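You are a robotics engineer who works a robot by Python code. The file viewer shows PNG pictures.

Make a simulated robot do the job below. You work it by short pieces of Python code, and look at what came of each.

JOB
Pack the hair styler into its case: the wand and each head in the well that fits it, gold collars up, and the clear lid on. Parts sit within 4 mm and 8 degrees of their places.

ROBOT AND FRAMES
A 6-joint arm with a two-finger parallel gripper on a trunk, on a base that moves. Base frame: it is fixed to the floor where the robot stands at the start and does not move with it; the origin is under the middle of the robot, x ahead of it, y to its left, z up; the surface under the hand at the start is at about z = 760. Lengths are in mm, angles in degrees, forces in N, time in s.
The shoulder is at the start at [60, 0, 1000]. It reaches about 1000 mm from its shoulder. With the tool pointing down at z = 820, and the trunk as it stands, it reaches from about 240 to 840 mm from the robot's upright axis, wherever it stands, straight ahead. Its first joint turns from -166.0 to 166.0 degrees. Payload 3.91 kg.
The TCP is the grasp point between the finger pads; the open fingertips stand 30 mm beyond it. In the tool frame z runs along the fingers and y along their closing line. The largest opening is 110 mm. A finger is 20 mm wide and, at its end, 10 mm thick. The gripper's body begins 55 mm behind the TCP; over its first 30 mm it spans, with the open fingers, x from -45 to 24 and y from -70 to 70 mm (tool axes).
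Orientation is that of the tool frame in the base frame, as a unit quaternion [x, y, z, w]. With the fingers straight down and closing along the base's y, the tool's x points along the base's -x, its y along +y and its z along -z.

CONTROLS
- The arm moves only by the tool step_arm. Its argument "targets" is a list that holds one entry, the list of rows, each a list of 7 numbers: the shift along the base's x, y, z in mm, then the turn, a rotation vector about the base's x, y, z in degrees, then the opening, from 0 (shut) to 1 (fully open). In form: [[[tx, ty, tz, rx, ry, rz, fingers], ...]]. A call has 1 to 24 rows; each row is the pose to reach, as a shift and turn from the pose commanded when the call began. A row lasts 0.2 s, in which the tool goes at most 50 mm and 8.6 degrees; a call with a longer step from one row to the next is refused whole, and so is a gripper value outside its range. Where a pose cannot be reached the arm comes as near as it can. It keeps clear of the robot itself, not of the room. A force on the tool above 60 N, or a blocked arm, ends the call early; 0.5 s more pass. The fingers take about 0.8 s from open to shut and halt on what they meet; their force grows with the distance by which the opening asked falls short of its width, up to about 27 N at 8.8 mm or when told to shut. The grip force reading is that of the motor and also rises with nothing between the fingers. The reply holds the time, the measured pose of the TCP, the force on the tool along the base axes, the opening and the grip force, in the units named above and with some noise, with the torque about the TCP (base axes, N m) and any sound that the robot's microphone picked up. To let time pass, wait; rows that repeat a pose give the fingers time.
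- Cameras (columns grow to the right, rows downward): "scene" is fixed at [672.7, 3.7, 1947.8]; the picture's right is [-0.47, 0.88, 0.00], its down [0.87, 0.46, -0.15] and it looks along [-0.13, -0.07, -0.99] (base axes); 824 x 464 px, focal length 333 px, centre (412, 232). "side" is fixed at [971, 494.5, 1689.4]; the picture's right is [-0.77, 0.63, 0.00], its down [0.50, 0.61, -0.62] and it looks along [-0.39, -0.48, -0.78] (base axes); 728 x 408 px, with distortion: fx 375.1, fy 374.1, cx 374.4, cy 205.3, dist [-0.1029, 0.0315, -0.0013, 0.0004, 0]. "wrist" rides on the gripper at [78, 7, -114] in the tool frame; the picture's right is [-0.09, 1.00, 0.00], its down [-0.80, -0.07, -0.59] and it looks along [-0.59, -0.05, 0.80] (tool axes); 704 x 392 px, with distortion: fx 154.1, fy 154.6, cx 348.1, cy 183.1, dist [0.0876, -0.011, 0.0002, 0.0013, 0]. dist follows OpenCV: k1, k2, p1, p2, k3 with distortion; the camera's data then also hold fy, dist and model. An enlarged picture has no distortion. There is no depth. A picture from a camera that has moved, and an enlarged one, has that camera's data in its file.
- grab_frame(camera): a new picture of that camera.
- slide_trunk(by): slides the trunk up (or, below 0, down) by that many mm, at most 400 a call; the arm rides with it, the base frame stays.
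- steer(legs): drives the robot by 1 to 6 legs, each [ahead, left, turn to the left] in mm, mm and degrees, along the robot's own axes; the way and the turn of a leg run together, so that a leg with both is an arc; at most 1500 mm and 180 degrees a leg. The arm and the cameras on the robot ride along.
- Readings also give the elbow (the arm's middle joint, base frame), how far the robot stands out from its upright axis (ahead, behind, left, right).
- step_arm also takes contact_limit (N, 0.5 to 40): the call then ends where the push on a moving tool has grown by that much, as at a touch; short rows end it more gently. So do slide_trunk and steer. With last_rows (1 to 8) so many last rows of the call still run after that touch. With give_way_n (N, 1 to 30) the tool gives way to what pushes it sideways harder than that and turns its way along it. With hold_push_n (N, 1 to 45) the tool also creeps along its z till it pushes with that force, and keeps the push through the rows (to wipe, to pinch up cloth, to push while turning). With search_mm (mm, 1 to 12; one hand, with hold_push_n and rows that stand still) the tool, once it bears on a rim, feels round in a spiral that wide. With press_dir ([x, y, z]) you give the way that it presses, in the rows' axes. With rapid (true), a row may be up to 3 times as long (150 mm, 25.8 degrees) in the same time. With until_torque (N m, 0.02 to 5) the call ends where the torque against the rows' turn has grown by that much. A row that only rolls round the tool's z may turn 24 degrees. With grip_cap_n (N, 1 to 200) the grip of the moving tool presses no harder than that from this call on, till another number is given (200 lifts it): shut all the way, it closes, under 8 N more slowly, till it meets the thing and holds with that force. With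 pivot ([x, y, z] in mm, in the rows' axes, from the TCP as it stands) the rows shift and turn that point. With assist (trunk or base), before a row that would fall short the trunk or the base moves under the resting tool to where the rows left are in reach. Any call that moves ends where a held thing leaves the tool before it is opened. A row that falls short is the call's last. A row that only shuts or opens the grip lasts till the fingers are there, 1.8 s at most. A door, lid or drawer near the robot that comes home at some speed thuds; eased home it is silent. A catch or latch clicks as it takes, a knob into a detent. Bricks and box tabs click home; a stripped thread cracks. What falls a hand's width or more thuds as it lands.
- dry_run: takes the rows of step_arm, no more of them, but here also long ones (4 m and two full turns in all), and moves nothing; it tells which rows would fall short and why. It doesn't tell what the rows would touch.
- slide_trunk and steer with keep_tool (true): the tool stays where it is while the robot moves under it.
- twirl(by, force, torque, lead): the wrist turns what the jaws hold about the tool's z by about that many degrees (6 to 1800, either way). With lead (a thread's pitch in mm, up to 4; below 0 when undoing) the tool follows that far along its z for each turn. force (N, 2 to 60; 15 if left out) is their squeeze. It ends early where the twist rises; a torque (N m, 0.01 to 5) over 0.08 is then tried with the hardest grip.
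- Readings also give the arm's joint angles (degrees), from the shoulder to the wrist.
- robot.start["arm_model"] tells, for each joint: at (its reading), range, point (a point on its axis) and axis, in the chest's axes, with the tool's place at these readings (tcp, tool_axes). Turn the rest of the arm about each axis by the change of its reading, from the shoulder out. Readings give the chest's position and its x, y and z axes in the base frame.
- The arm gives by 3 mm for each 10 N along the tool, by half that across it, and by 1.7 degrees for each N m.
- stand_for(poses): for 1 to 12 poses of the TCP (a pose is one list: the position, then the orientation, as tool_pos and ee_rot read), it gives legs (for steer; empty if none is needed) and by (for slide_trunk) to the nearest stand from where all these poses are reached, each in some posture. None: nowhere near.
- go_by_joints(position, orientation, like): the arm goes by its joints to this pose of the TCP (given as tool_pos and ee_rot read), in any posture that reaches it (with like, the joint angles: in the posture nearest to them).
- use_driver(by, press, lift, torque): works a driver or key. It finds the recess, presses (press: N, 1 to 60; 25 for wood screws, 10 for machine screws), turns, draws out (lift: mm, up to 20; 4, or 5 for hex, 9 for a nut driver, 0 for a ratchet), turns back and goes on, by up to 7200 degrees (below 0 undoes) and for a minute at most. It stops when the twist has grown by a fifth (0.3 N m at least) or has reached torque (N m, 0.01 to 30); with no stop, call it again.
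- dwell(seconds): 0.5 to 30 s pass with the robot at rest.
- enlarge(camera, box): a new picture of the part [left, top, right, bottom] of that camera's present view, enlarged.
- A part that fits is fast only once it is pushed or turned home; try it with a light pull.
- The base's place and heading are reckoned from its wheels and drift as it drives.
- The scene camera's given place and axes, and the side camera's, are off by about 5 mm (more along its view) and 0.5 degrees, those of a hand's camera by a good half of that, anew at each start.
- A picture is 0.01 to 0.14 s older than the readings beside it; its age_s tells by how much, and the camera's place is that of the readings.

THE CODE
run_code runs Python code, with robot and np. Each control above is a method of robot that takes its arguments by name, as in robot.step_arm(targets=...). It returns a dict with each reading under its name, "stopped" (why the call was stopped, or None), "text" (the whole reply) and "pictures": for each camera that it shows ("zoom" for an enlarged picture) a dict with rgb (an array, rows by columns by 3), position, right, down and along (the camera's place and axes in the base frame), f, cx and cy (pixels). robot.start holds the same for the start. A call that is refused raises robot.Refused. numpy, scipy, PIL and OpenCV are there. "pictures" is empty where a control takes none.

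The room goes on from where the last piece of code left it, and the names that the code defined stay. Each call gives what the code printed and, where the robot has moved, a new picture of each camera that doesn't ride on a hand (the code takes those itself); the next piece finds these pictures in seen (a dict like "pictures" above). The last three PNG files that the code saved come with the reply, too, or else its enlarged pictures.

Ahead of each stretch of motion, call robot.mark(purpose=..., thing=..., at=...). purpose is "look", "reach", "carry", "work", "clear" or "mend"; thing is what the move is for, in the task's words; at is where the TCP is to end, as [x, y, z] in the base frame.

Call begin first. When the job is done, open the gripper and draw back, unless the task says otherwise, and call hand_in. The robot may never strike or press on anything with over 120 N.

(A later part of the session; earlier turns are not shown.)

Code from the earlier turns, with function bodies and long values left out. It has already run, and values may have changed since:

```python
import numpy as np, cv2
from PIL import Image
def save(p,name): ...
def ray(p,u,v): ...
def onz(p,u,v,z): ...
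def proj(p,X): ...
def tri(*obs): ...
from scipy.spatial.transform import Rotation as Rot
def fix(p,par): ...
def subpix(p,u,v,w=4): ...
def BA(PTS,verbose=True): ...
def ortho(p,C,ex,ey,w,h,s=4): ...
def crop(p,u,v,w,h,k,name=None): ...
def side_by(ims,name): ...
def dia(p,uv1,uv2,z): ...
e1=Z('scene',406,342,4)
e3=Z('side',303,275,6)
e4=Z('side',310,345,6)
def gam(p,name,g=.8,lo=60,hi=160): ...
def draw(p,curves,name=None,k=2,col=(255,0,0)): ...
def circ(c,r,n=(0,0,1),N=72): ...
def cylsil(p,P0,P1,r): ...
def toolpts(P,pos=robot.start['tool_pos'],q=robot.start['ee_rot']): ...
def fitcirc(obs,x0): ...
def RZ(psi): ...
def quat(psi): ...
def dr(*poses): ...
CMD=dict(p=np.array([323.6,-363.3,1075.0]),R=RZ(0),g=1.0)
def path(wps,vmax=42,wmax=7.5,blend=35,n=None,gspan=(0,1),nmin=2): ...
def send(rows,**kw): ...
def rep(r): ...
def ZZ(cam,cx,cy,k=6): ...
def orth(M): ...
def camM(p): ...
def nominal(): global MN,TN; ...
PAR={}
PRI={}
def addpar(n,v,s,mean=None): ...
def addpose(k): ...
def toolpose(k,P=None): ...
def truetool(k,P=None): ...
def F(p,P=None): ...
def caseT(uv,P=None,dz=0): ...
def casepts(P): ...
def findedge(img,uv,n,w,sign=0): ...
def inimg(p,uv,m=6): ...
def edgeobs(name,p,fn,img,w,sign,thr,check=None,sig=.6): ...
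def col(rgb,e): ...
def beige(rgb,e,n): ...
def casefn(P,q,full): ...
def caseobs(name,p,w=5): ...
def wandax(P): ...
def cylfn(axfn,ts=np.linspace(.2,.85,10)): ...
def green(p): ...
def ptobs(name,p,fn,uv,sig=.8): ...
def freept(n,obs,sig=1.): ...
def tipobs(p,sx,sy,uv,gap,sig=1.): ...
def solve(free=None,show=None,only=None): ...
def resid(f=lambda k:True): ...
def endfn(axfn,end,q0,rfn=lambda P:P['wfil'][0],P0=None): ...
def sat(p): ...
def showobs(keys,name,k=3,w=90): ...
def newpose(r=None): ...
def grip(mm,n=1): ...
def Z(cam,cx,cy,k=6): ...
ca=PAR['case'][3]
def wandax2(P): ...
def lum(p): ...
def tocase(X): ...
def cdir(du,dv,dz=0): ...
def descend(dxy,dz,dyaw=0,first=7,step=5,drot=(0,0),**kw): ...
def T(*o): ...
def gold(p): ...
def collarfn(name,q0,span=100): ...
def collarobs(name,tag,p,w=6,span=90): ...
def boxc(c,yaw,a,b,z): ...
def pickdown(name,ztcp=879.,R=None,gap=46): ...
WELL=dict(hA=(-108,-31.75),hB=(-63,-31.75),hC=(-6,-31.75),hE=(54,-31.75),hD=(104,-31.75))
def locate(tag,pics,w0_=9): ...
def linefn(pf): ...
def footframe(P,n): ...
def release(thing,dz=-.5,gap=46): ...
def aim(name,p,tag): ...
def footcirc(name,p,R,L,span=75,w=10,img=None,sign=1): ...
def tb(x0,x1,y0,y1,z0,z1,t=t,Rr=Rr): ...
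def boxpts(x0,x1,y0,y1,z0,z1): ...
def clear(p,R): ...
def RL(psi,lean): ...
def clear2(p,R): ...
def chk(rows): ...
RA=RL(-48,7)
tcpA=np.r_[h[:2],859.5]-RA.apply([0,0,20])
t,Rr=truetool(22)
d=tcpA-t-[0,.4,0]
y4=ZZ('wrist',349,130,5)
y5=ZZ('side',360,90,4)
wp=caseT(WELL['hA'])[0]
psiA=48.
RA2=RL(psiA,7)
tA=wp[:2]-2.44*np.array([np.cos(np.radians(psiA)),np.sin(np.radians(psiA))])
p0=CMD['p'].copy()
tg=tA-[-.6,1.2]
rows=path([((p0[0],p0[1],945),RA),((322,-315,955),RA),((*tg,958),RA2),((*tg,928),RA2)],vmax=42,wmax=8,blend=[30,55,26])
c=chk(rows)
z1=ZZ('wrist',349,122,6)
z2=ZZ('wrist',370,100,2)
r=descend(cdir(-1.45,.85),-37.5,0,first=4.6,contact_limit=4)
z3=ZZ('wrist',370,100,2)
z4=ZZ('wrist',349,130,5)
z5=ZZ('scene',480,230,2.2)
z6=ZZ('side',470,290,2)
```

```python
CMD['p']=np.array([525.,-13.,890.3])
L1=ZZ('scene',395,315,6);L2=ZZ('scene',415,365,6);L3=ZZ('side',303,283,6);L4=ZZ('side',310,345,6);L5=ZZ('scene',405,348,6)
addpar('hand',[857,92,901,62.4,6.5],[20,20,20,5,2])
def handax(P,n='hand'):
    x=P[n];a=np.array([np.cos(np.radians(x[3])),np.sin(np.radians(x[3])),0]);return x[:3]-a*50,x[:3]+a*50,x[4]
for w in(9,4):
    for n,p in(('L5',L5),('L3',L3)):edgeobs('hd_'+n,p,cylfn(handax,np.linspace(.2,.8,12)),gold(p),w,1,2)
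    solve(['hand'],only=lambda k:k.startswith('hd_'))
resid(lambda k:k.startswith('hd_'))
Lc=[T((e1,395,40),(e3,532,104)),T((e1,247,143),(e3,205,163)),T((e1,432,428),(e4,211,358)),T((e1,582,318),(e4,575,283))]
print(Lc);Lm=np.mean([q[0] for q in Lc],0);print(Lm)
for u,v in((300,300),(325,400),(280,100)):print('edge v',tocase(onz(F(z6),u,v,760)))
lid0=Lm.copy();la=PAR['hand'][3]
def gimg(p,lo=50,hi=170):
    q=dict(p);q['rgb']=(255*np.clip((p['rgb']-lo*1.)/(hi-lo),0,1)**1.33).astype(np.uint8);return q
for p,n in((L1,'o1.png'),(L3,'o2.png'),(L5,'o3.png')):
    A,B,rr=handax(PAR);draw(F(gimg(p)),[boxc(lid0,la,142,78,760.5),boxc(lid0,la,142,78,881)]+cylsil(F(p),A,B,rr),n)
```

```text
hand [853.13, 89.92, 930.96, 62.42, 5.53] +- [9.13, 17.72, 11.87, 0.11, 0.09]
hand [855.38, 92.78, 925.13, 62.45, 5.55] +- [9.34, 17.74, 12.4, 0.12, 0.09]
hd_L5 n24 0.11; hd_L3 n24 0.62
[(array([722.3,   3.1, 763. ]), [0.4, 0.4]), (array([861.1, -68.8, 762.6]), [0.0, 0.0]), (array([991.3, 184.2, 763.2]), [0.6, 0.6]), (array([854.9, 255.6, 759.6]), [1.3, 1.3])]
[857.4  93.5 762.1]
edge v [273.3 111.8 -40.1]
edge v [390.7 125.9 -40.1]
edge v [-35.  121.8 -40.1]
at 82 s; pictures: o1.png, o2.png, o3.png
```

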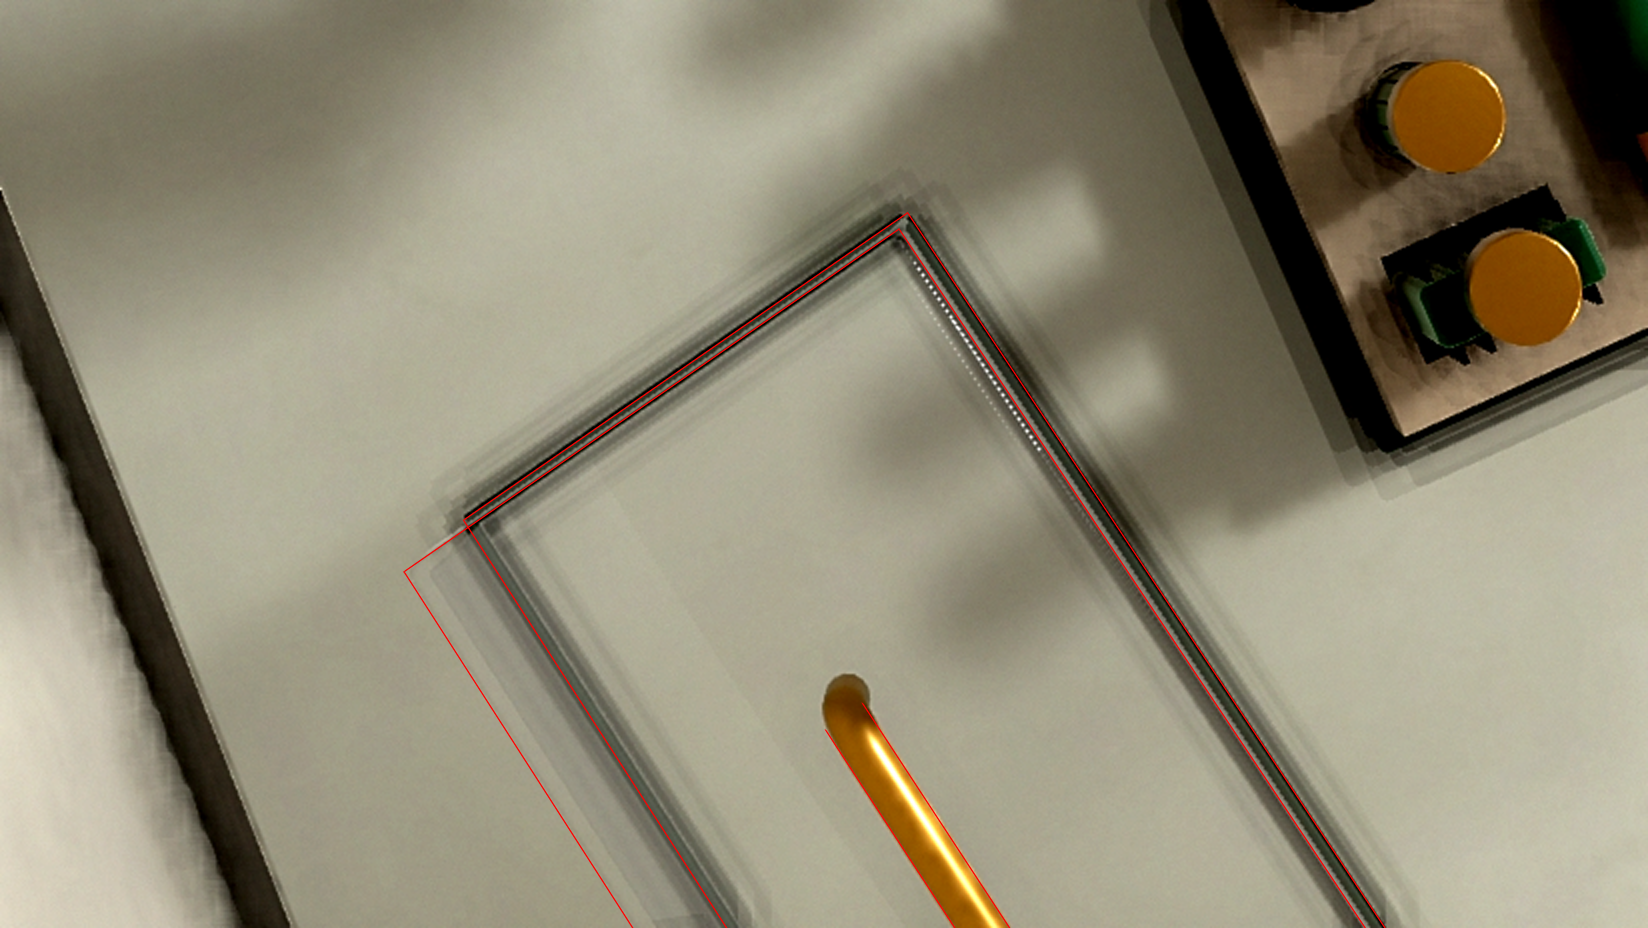

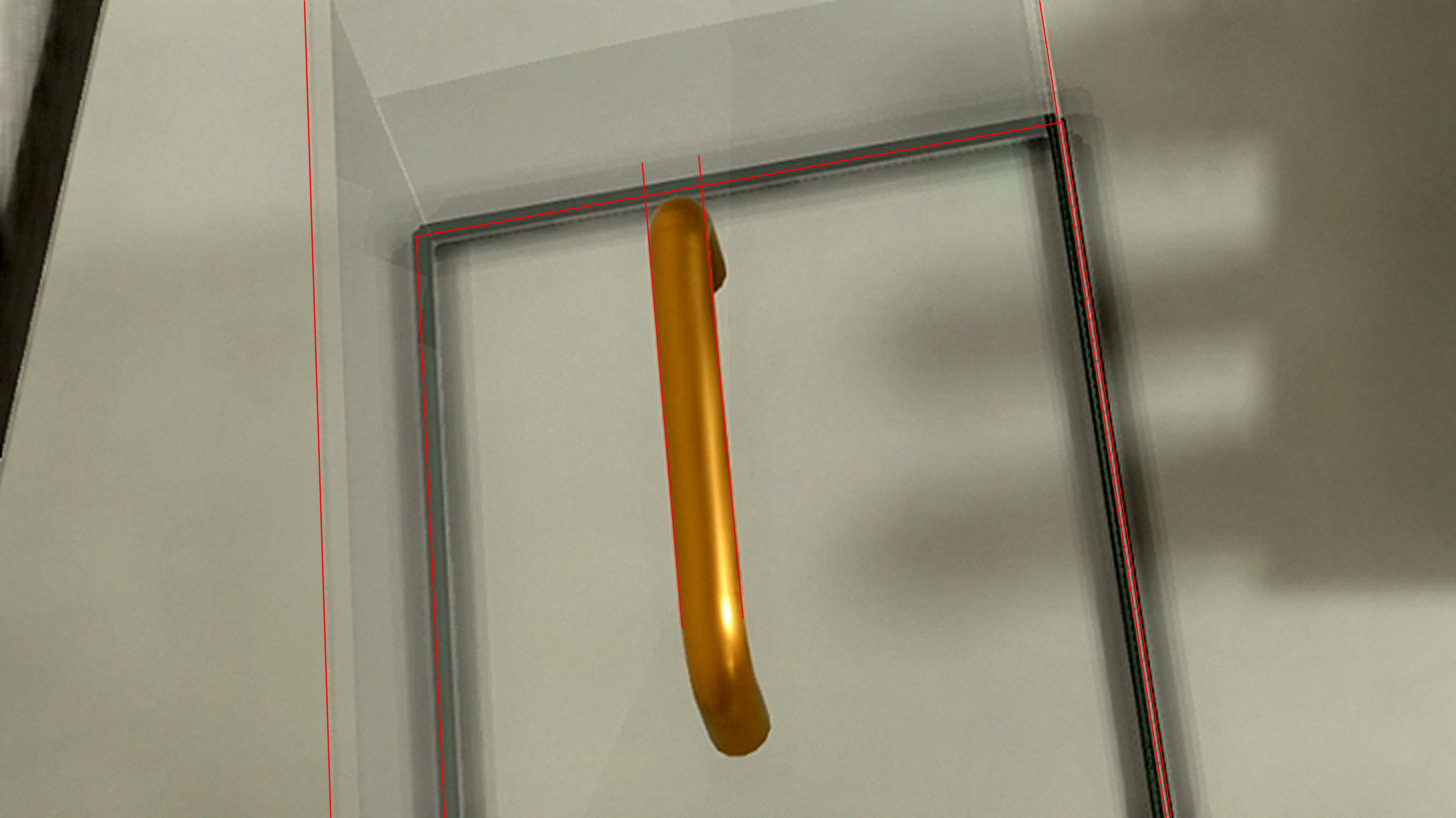

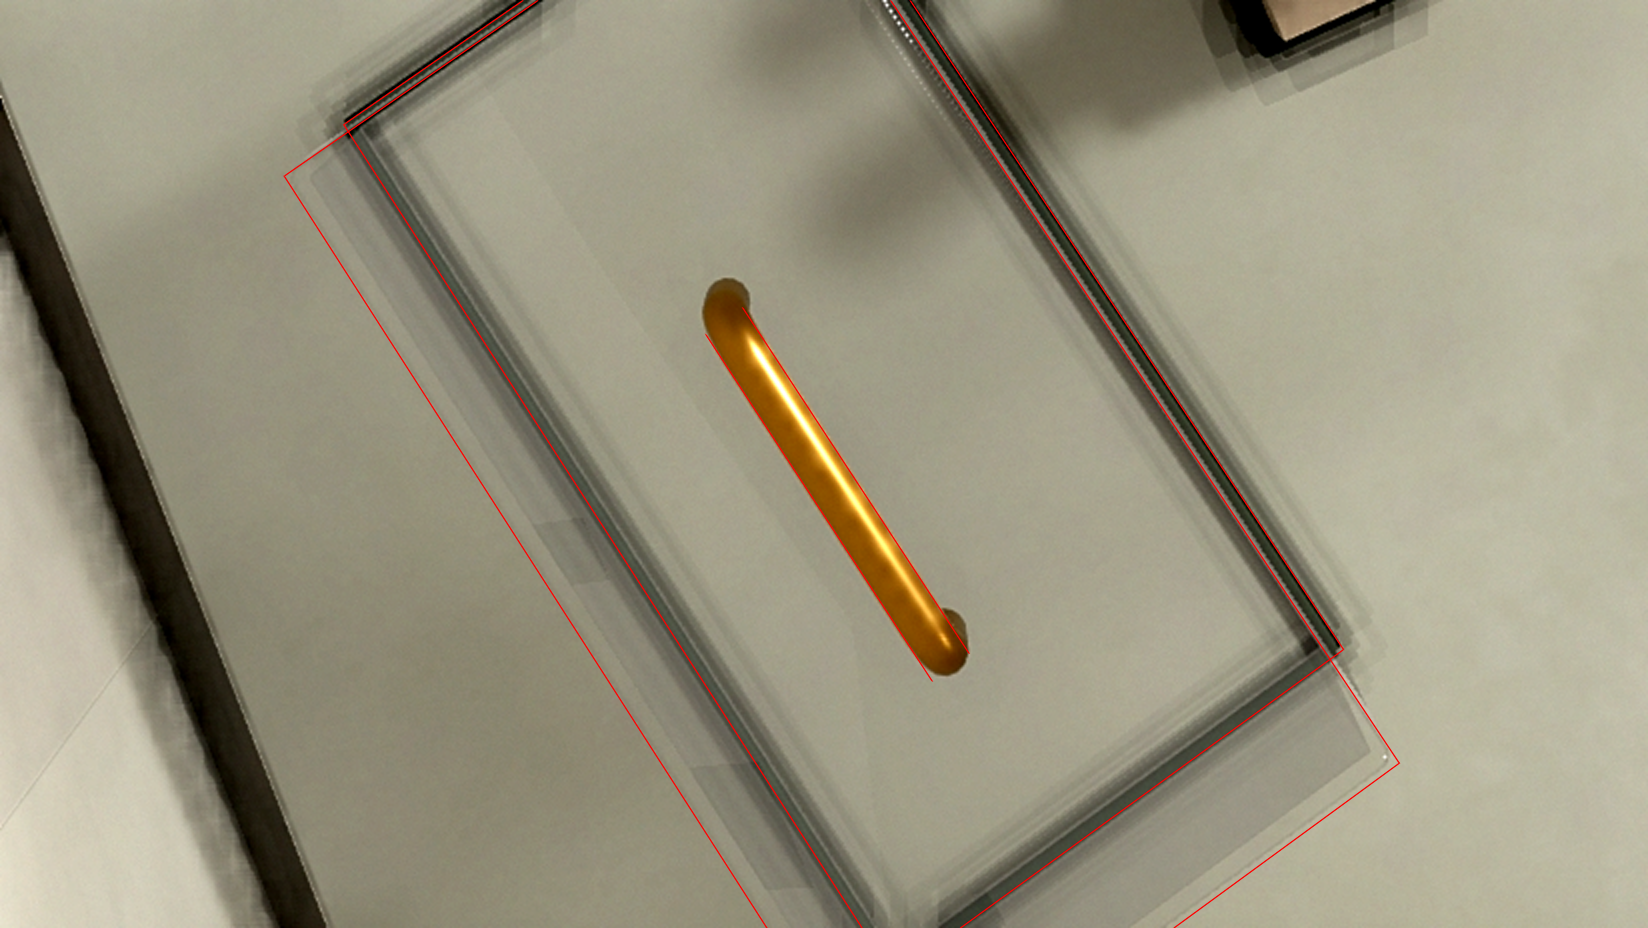

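```python
release('thick barrel head',dz=0,gap=44)
la=62.4;drv=np.array([112.,154.])
robot.mark(purpose='reach',thing='clear lid',at=[857.4,93.5,918.])
p0=CMD['p'].copy();tg=lid0[:2]-drv-[-.5,1.2]
rows=path([((p0[0],p0[1],968),RA2,44),((*tg,968),la,40)],vmax=42,blend=[35])
r=send(rows);rep(r)
r=robot.steer(legs=[[float(drv[0]),float(drv[1]),0.]]);print(r['text']);last=r
CMD['p']=np.array(r['tool_pos'],float)
w26=newpose(r);save(w26,'w26.png')
```

```text
t 82.9 pos [524.4, -10.5, 889.2] cmd [525.  -13.  890.3] rot err [-0.04, -0.17, 0.09] F [-0.4, 0.3, -1.0] T [0.01, -0.01, -0.02] gap 43.6 grip 0.0 stopped None
t 85.3 pos [745.7, -61.0, 967.8] cmd [745.9 -61.7 968. ] rot err [0.18, 0.37, -0.14] F [0.4, -0.1, -0.8] T [-0.02, 0.03, -0.02] gap 40.7 grip 0.0 stopped None
time_s: 87.2
tool_pos: [859.7, 94.0, 968.3]
ee_rot: [-0.517, 0.856, 0.002, -0.001]
wrist_force: [0.2, 0.1, 0.6]
ft_torque: [0.01, 0.03, -0.03]
finger_gap: 40.7
gripper_force: 0.2
joint angles: [-0.4, 57.4, 0.0, 40.6, 0.1, 82.1, -61.8]
elbow: [510.7, 158.0, 1276.8]
trunk travel left (down, up): [-415.0, 125.0]
robot x, y, heading: [112.7, 152.1, 0.1]
stands out: [808.0, 280.0, 280.0, 280.0]
chest position: [116.0, 153.7, 999.0]
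chest axes: [[1.0, 0.0016, -0.0021], [-0.0016, 1.0, 0.0], [0.0021, 0.0, 1.0]]
pose 26 [861.7  94.7 967.9] minus cmd [ 2.   0.7 -0.4] rot [0.08, 0.08, -0.17]
at 87 s; pictures: scene, side, w26.png
```

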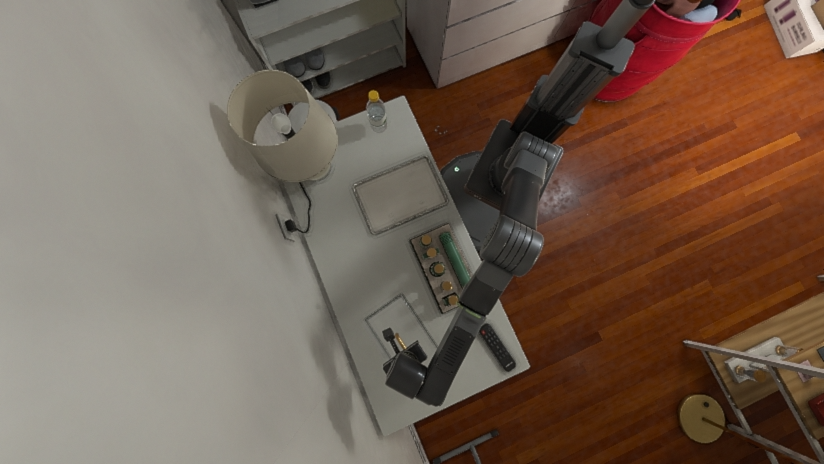

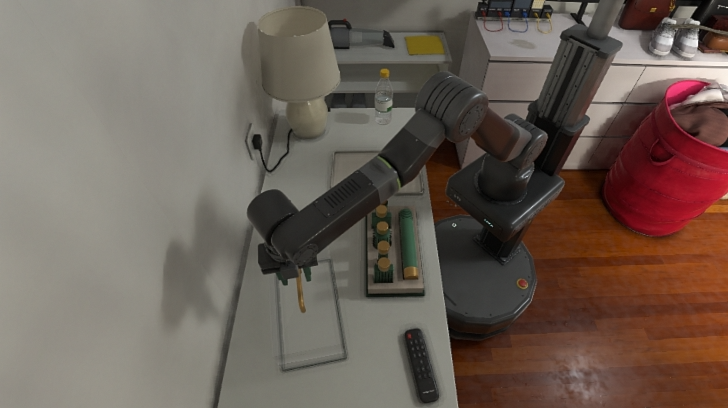

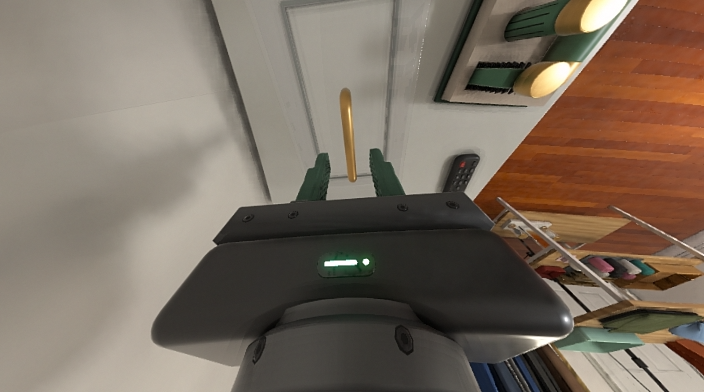

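```python
A1=ZZ('wrist',349,135,3.3);A2=ZZ('wrist',510,65,3);A3=ZZ('wrist',462,170,6);A4=ZZ('wrist',345,100,1.95);A5=ZZ('side',292,283,6)
A6=ZZ('scene',446,268,4.6);A7=ZZ('side',395,250,4)
side_by([crop(A1,352,196,160,196,2),crop(A3,352,196,160,196,2),crop(A5,364,204,160,200,2)],'o1.png')
gam(A4,'o2.png',lo=70,hi=190);Image.fromarray(np.hstack([A6['rgb'][:409,150:680],A7['rgb'][:409,180:560]])).save('o3.png')
```

```text
at 87 s; pictures: o1.png, o2.png, o3.png
```

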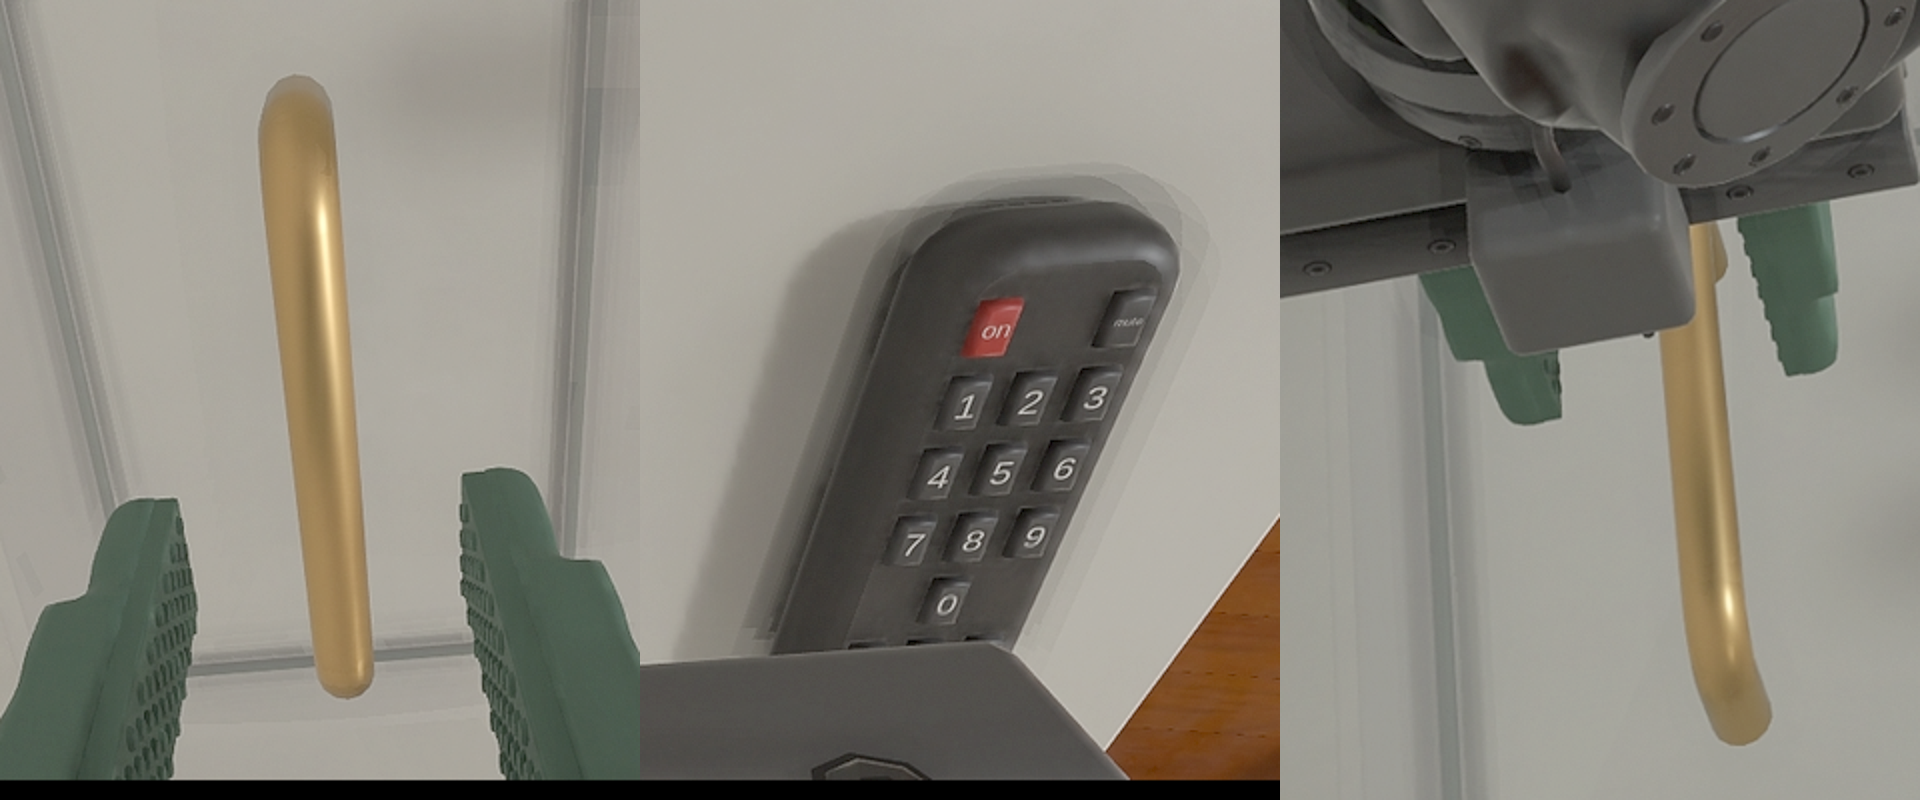

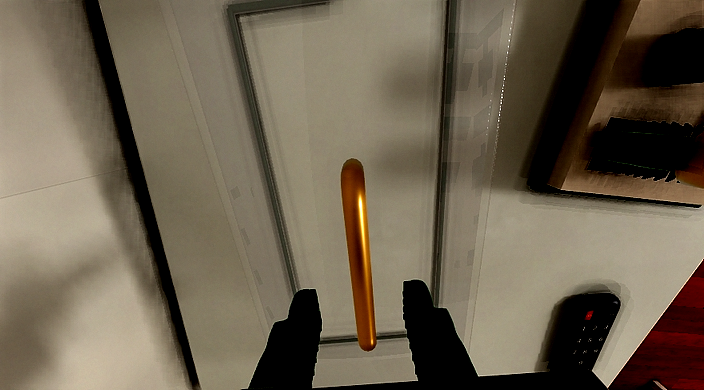

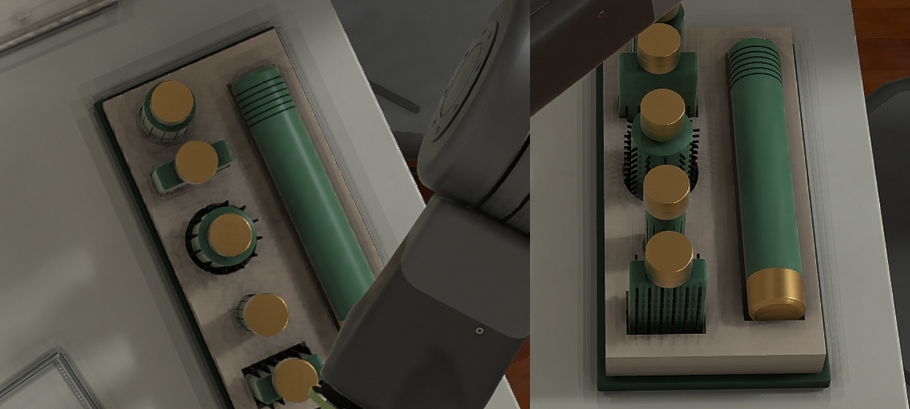

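```python
PRI['p26']=(np.zeros(6),np.array([10,10,1.5,.1,.1,1.]))
ptobs('Lq_rem',A3,lambda P:P['rem'],np.array([370,164.5]),3.)
tipobs(A5,-1,-1,(345,213),40.7);tipobs(A5,-1,1,(457.5,192.5),40.7)
addpar('hand',[857.4,93.5,903,62.4,5.7],[20,20,20,5,2]);addpar('hfoot',[50.,881.,5.8],[3,3,.4])
def footfn(end,q0,span=60):
    def cen(P):
        x=P['hand'];a=np.array([np.cos(np.radians(x[3])),np.sin(np.radians(x[3]))]);return np.r_[x[:2]+end*a*P['hfoot'][0],P['hfoot'][1]]
    v=q0['position']-cen(PAR);a0=np.arctan2(v[1],v[0]) if q0['cam']!='scene' else np.radians(62.4+180+(-30 if end<0 else -90))
    ph=a0+np.radians(np.linspace(-span,span,11));n=np.c_[np.cos(ph),np.sin(ph),0*ph]
    def fn(P,q,full):
        X=cen(P)+P['hfoot'][2]*n
        return X if not full else (X,X-.3*n,X+.3*np.c_[-n[:,1],n[:,0],0*ph])
    return fn
sel=lambda k:k.startswith(('hd_','Lq_','case_A2')) or k.endswith('side26')
solve(['p26'],only=lambda k:k.startswith('Lq_') or k.endswith('side26'))
for w in(10,5,3):
    caseobs('case_A2',A2,w)
    for n,p in(('L5',L5),('L3',L3),('A1',A1)):edgeobs('hd_'+n,p,cylfn(handax,np.linspace(.2,.8,12)),gold(p),max(w,4),1,2,sig=1.2)
    for n,p,e in(('L5',L5,-1),('A1',A1,-1),('L3',L3,1)):edgeobs('hd_f'+n,p,footfn(e,F(p)),lum(p),w,-1,2,sig=.8)
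    solve(['p26','hand','hfoot'],only=sel,show=None if w==3 else [])
resid(sel)
t,Rr=truetool(26);print('tool',t,np.degrees((Rot.from_matrix(Rr)*RZ(PAR['hand'][3]).inv()).as_rotvec()).round(2).tolist(),'handle in tool',Rr.T@(PAR['hand'][:3]-t))
showobs(['hd_fL5','hd_fA1','hd_fL3'],'o1.png',4,50)
lc=PAR['hand'];A,B,rr=handax(PAR)
draw(F(gimg(A4,70,200)),[boxc(lc,lc[3],142,78,760.5),boxc(lc,lc[3],142,78,881)]+cylsil(F(A4),A,B,rr)+[boxc(PAR['case'],ca,136,72,800)],'o2.png');
```

```text
p26 [-3.53, -1.43, 0.33, 0.01, 0.01, -0.09] +- [0.32, 0.56, 0.95, 0.1, 0.1, 0.23]
p26 [-3.3, -1.0, 1.2, 0.02, 0.04, 0.05] +- [0.19, 0.2, 0.44, 0.09, 0.07, 0.06]
hand [857.41, 93.54, 912.15, 62.5, 5.67] +- [0.12, 0.38, 1.96, 0.1, 0.07]
hfoot [50.49, 882.06, 5.81] +- [0.57, 1.99, 0.2]
hd_L5 n24 0.23; hd_L3 n24 0.27; Lq_rem n2 1.78; tip-1-1_side26 n2 0.42; tip-11_side26 n2 0.17; case_A2 n12 0.59; hd_A1 n24 0.13; hd_fL5 n11 0.06; hd_fA1 n11 0.11; hd_fL3 n11 0.08
tool [858.4  93.7 969.1] [0.09, 0.12, -0.22] handle in tool [ 0.6  0.6 57. ]
at 87 s; pictures: o1.png, o2.png
```

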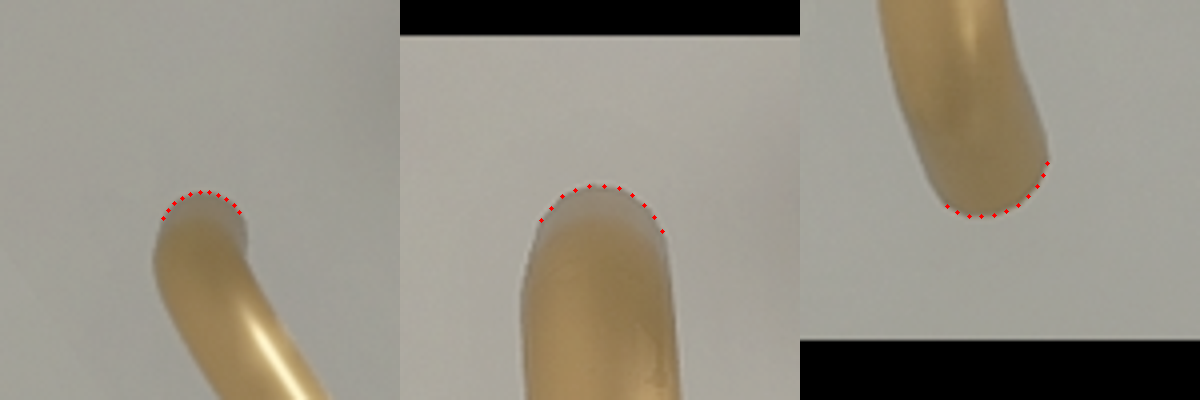

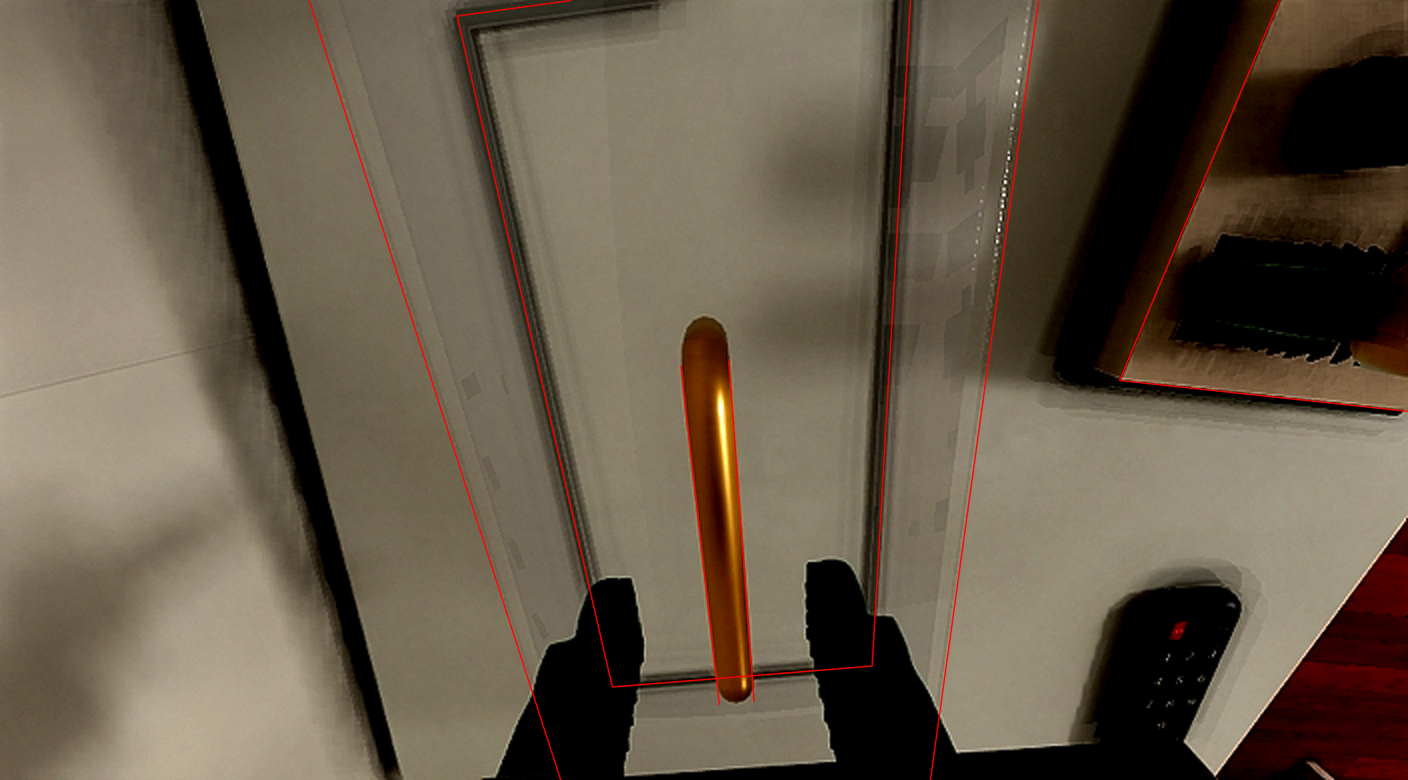

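```python
d=np.r_[PAR['hand'][:2],920.]-t;print(d)
R=Rot.from_euler('z',.2,degrees=True)*CMD['R']
rows=path([(CMD['p']+d*[1,1,.4],R,34),(CMD['p']+d,R,30)],vmax=18)
r=send(np.vstack([rows,np.r_[rows[-1,:6],0]]));rep(r)
w27=newpose();B1=ZZ('wrist',349,110,2);save(B1,'B1.png');B2=ZZ('side',300,295,4);save(B2,'B2.png')
rows=[np.r_[np.array(p)-CMD['p'],0,0,dy,0].tolist() for p,dy in(((CMD['p'][0],CMD['p'][1],1062),0),((572,96,1062),-10.8),((572,96,932),-10.8))]
print(robot.dry_run(targets=[rows])['text'])
```

```text
[ -1.   -0.1 -49.1]
t 89.1 pos [860.3, 94.8, 919.8] cmd [858.7  93.9 919.2] rot err [0.08, 0.31, -0.18] F [0.3, -0.2, -0.6] T [-0.02, -0.02, 0.0] gap 11.2 grip 27.3 stopped None
pose 27 [859.   94.6 920.9] minus cmd [0.3 0.7 1.7] rot [0.09, 0.26, -0.37]
every row is in reach
at 89 s; pictures: scene, side, B1.png, B2.png
```

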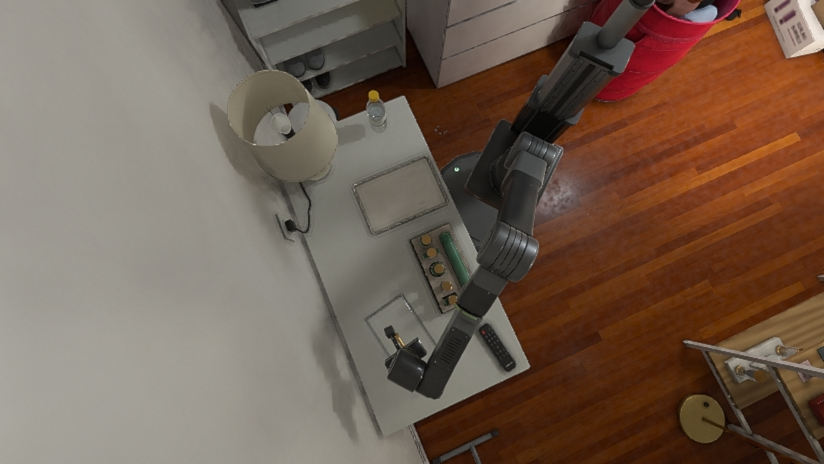

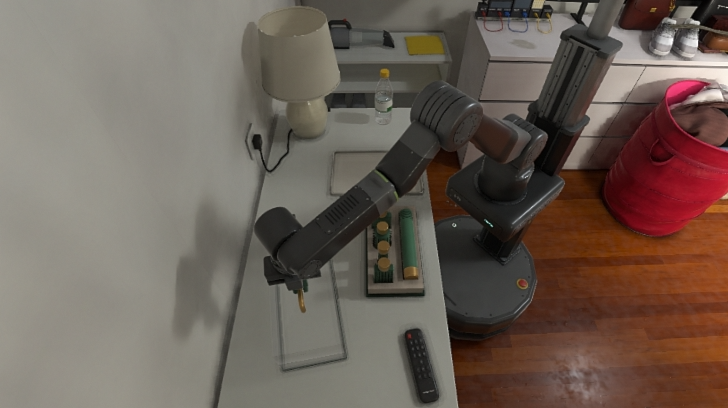

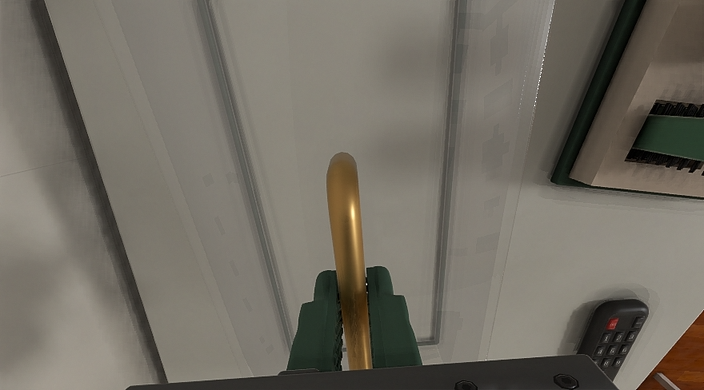

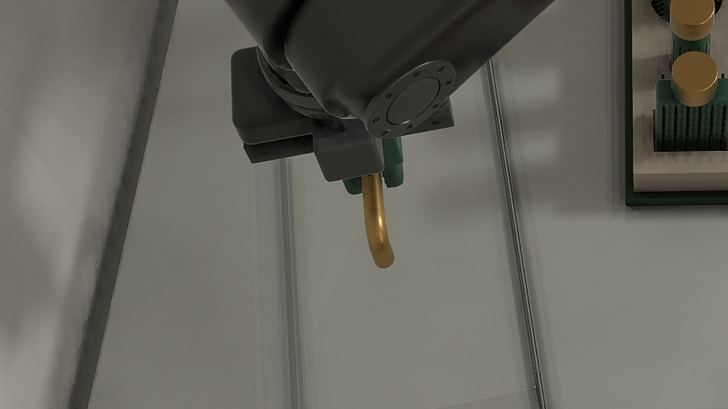

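```python
p0=CMD['p'].copy();dxy=PAR['case'][:2]-PAR['hand'][:2];tg=p0[:2]+dxy+[.5,0]
R0_=CMD['R'];R1_=Rot.from_euler('z',PAR['case'][3]-PAR['hand'][3],degrees=True)*R0_
robot.mark(purpose='carry',thing='clear lid',at=[float(tg[0]),float(tg[1]),932.])
rows=path([((p0[0],p0[1],1072),R0_),((*tg,1072),R1_),((*tg,1046),R1_)],vmax=32,blend=[60,23])
z0=rows[-1].copy();n=7;s_=np.cumsum([8,12,14,14,12,9,5]);rows=np.vstack([rows[:-1]]+[z0-np.array([0,0,x,0,0,0,0]) for x in s_]);print(rows[-14:])
r=send(rows);rep(r)
w28=newpose();save(w28,'w28.png')
D1=ZZ('side',395,280,6);D2=ZZ('scene',446,268,4.2);save(D1,'D1.png');save(D2,'D2.png')
```

```text
[[-139.     0.9  152.8    0.     0.    -5.2    0. ]
 [-169.2    1.   152.8    0.     0.    -6.3    0. ]
 [-199.4    1.2  152.8    0.     0.    -7.5    0. ]
 [-229.6    1.4  152.8    0.     0.    -8.6    0. ]
 [-259.8    1.6  152.8    0.     0.    -9.7    0. ]
 [-283.     1.8  145.9    0.     0.   -10.6    0. ]
 [-287.7    1.8  131.8    0.     0.   -10.8    0. ]
 [-287.8    1.8  118.8    0.     0.   -10.8    0. ]
 [-287.8    1.8  106.8    0.     0.   -10.8    0. ]
 [-287.8    1.8   92.8    0.     0.   -10.8    0. ]
 [-287.8    1.8   78.8    0.     0.   -10.8    0. ]
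 [-287.8    1.8   66.8    0.     0.   -10.8    0. ]
 [-287.8    1.8   57.8    0.     0.   -10.8    0. ]
 [-287.8    1.8   52.8    0.     0.   -10.8    0. ]]
t 94.2 pos [572.4, 95.0, 972.7] cmd [571.   95.7 972. ] rot err [0.36, 0.3, 0.11] F [0.0, 1.4, -4.1] T [0.0, 0.03, 0.01] gap 11.1 grip 27.4 stopped None
pose 28 [572.2  94.8 972.2] minus cmd [ 1.2 -0.9  0.2] rot [0.36, 0.12, 0.14]
at 94 s; pictures: scene, side, w28.png, D1.png, D2.png
```

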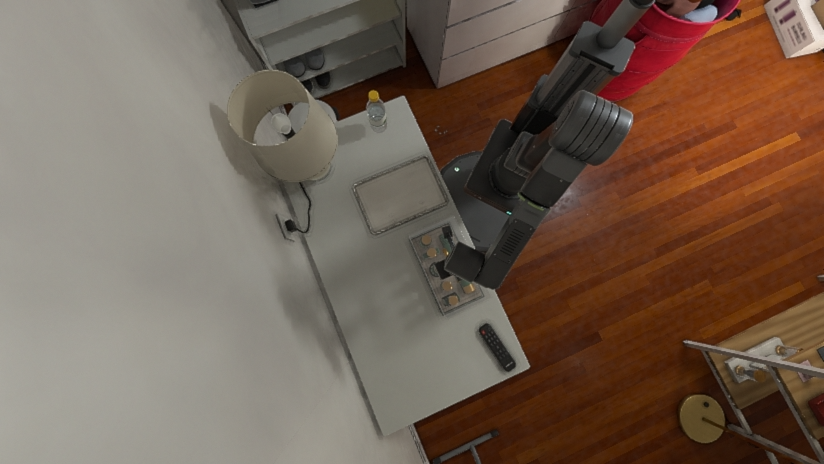

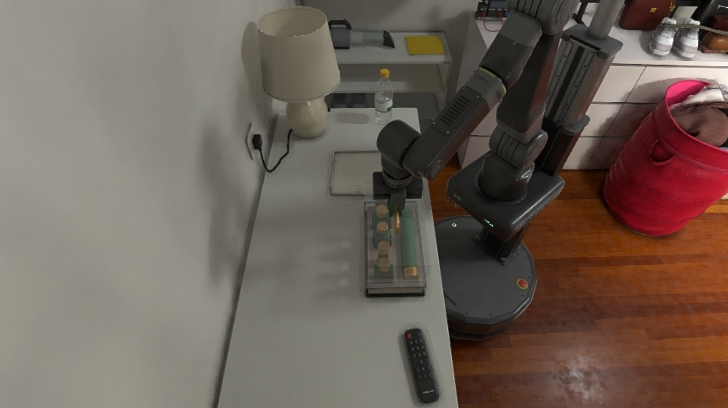

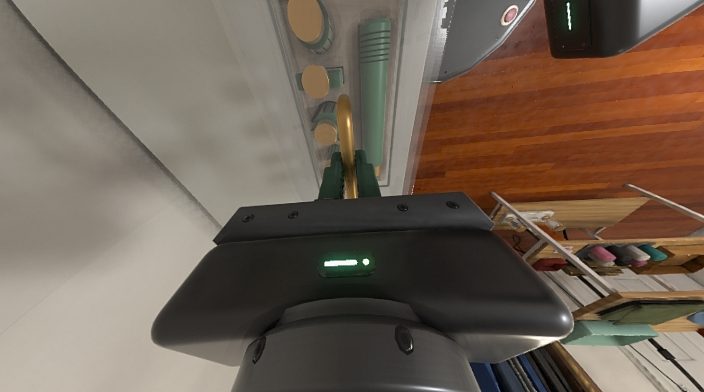

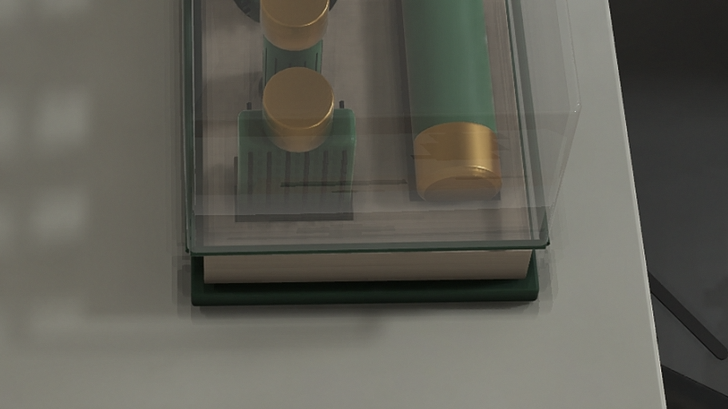

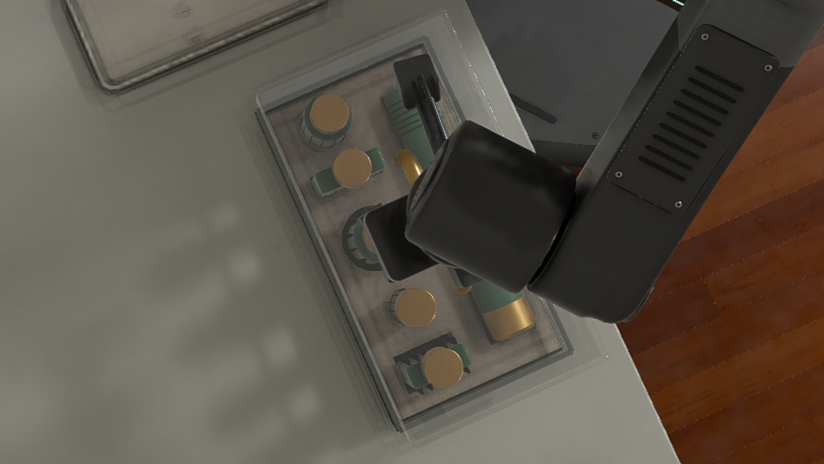

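```python
D3=ZZ('wrist',349,110,2);D4=ZZ('scene',432,240,6);D5=ZZ('scene',462,298,6);D6=ZZ('side',395,222,6)
g=lambda p,b:cv2.cvtColor(p['rgb'][b[1]:b[3],b[0]:b[2]],cv2.COLOR_RGB2GRAY)
side_by([crop(B1,345,200,60,70,4),crop(D3,345,200,60,70,4)],'o3.png')
cc=PAR['case'];zl=812.3
def rimviews(cc,yaw,zl,name1,name2,pics=((D4,(0,1)),(D5,(2,3)),(D1,(2,3)))):
    cur=[boxc(cc,yaw,142,78,zl)]
    cor=boxc(cc,yaw,142,78,zl)[[2,3,0,1]];ims=[];raw=[]
    for p,idx in pics:
        for i in idx:
            q=F(p);u,v=proj(q,cor[i])[0];u=int(u);v=int(v);k=8;w=22
            im=np.array(crop(p,u,v,w,w,k));raw.append(Image.fromarray(im.copy()))
            for c in cur:cv2.polylines(im,[np.round(((proj(q,c)-[u-w,v-w])*k-.5)*16).astype(np.int32)],False,(255,0,0),1,cv2.LINE_AA,4)
            ims.append(Image.fromarray(im))
    Image.fromarray(np.vstack([np.hstack(raw[:4]),np.hstack(ims[:4])])).save(name1)
    Image.fromarray(np.vstack([np.hstack(raw[4:]),np.hstack(ims[4:])])).save(name2)
rimviews(cc,cc[3],zl,'o1.png','o2.png')
```

```text
at 94 s; pictures: o3.png, o1.png, o2.png
```

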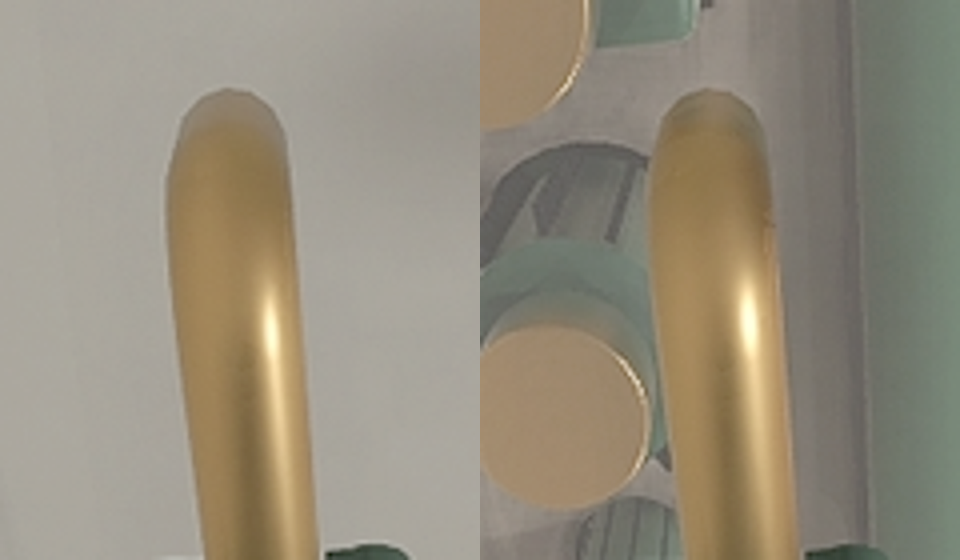

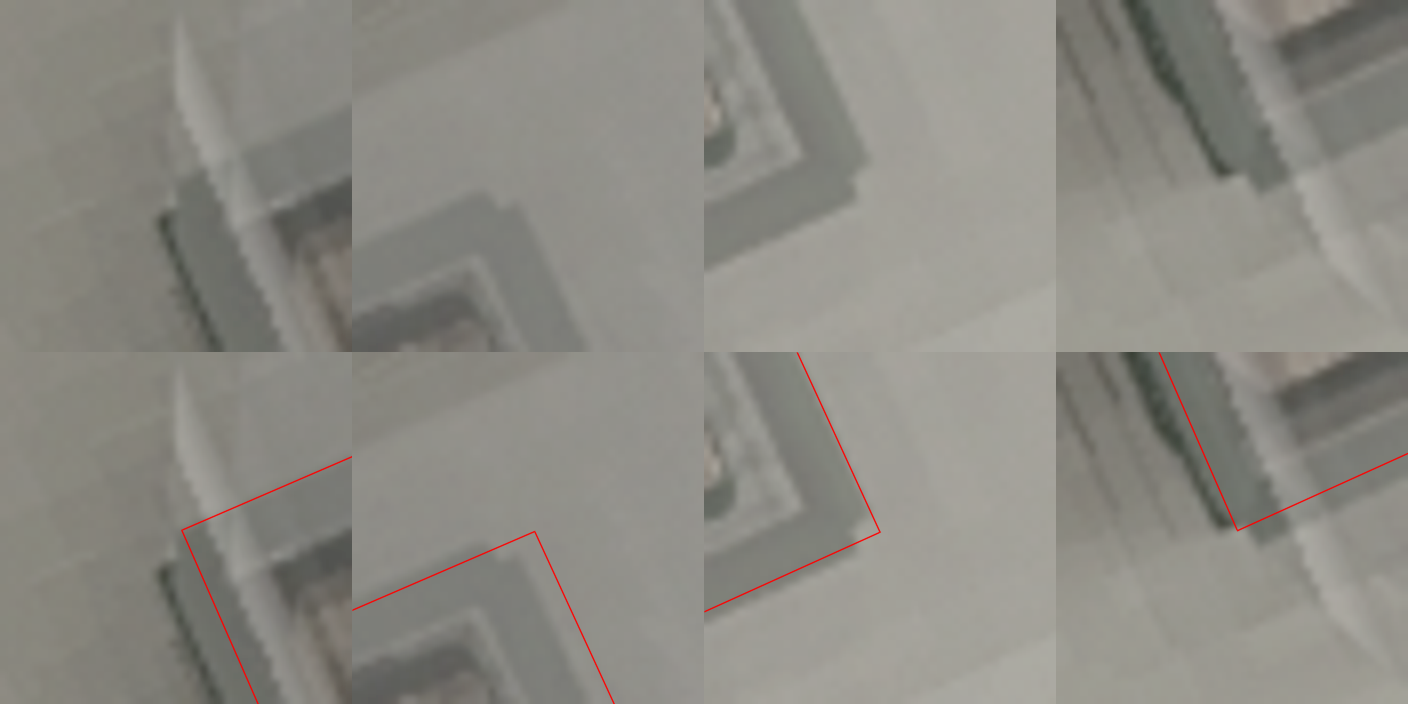

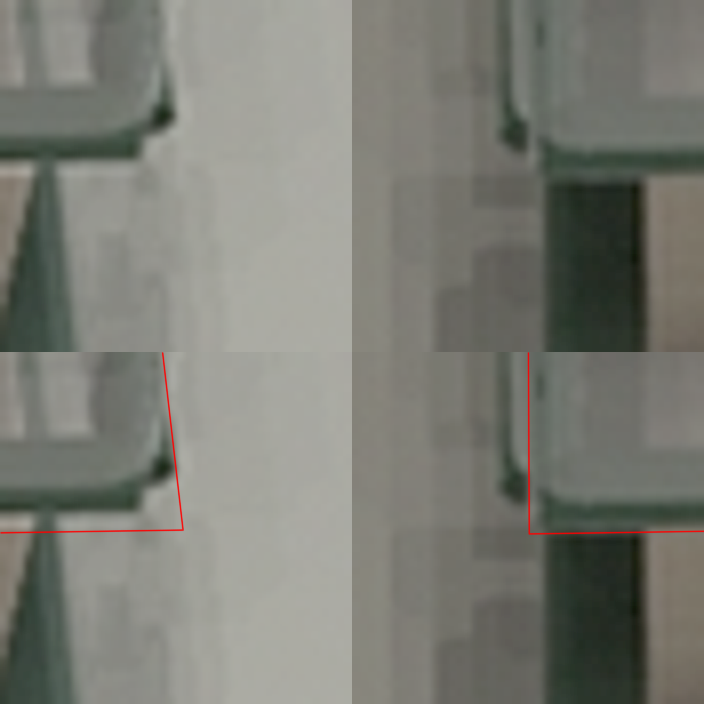

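```python
r=descend(cdir(-.2,1.2),-43,-.19,first=4.8,step=4.8,contact_limit=8);rep(r);print(r['text'])
w29=newpose()
E1=ZZ('side',395,280,6);E4=ZZ('scene',432,240,6);E5=ZZ('scene',462,298,6);save(E1,'E1.png')
rimviews(cc,cc[3],772,'o1.png','o2.png',((E4,(0,1)),(E5,(2,3)),(E1,(2,3))))
```

```text
STOPPED stopped in row 9: the force on the tool changed by as much as was asked; the commanded pose now lies on the row's line, as far along as the tool got
t 96.8 pos [570.2, 97.3, 932.7] cmd [570.2  97.3 932.7] rot err [0.0, 0.26, -0.06] F [-0.2, 0.5, -3.4] T [0.13, -0.02, -0.03] gap 11.1 grip 27.5 stopped stopped in row 9: the force on the tool changed by as much as was asked; the commanded pose now lies on the row's line, as far along as the tool got
time_s: 96.8
tool_pos: [570.2, 97.3, 932.7]
ee_rot: [-0.435, 0.9, 0.001, -0.002]
wrist_force: [-0.2, 0.5, -3.4]
ft_torque: [0.13, -0.02, -0.03]
finger_gap: 11.1
gripper_force: 27.5
joint angles: [-1.0, 27.0, 0.0, 102.7, 0.0, 50.4, -50.5]
elbow: [321.0, 155.0, 1408.0]
joints allow a turn about the tool's z of: [220.0, -120.0]
trunk travel left (down, up): [-416.0, 124.0]
robot x, y, heading: [112.8, 152.3, 0.1]
stands out: [516.0, 280.0, 280.0, 280.0]
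chest position: [114.3, 154.0, 1001.3]
chest axes: [[1.0, 0.0016, -0.001], [-0.0016, 1.0, 0.0001], [0.001, -0.0001, 1.0]]
stopped in row 9: the force on the tool changed by as much as was asked; the commanded pose now lies on the row's line, as far along as the tool got
pose 29 [571.   96.9 932.6] minus cmd [ 0.8 -0.4 -0.1] rot [0.08, 0.03, -0.1]
at 97 s; pictures: scene, side, E1.png, o1.png, o2.png
```

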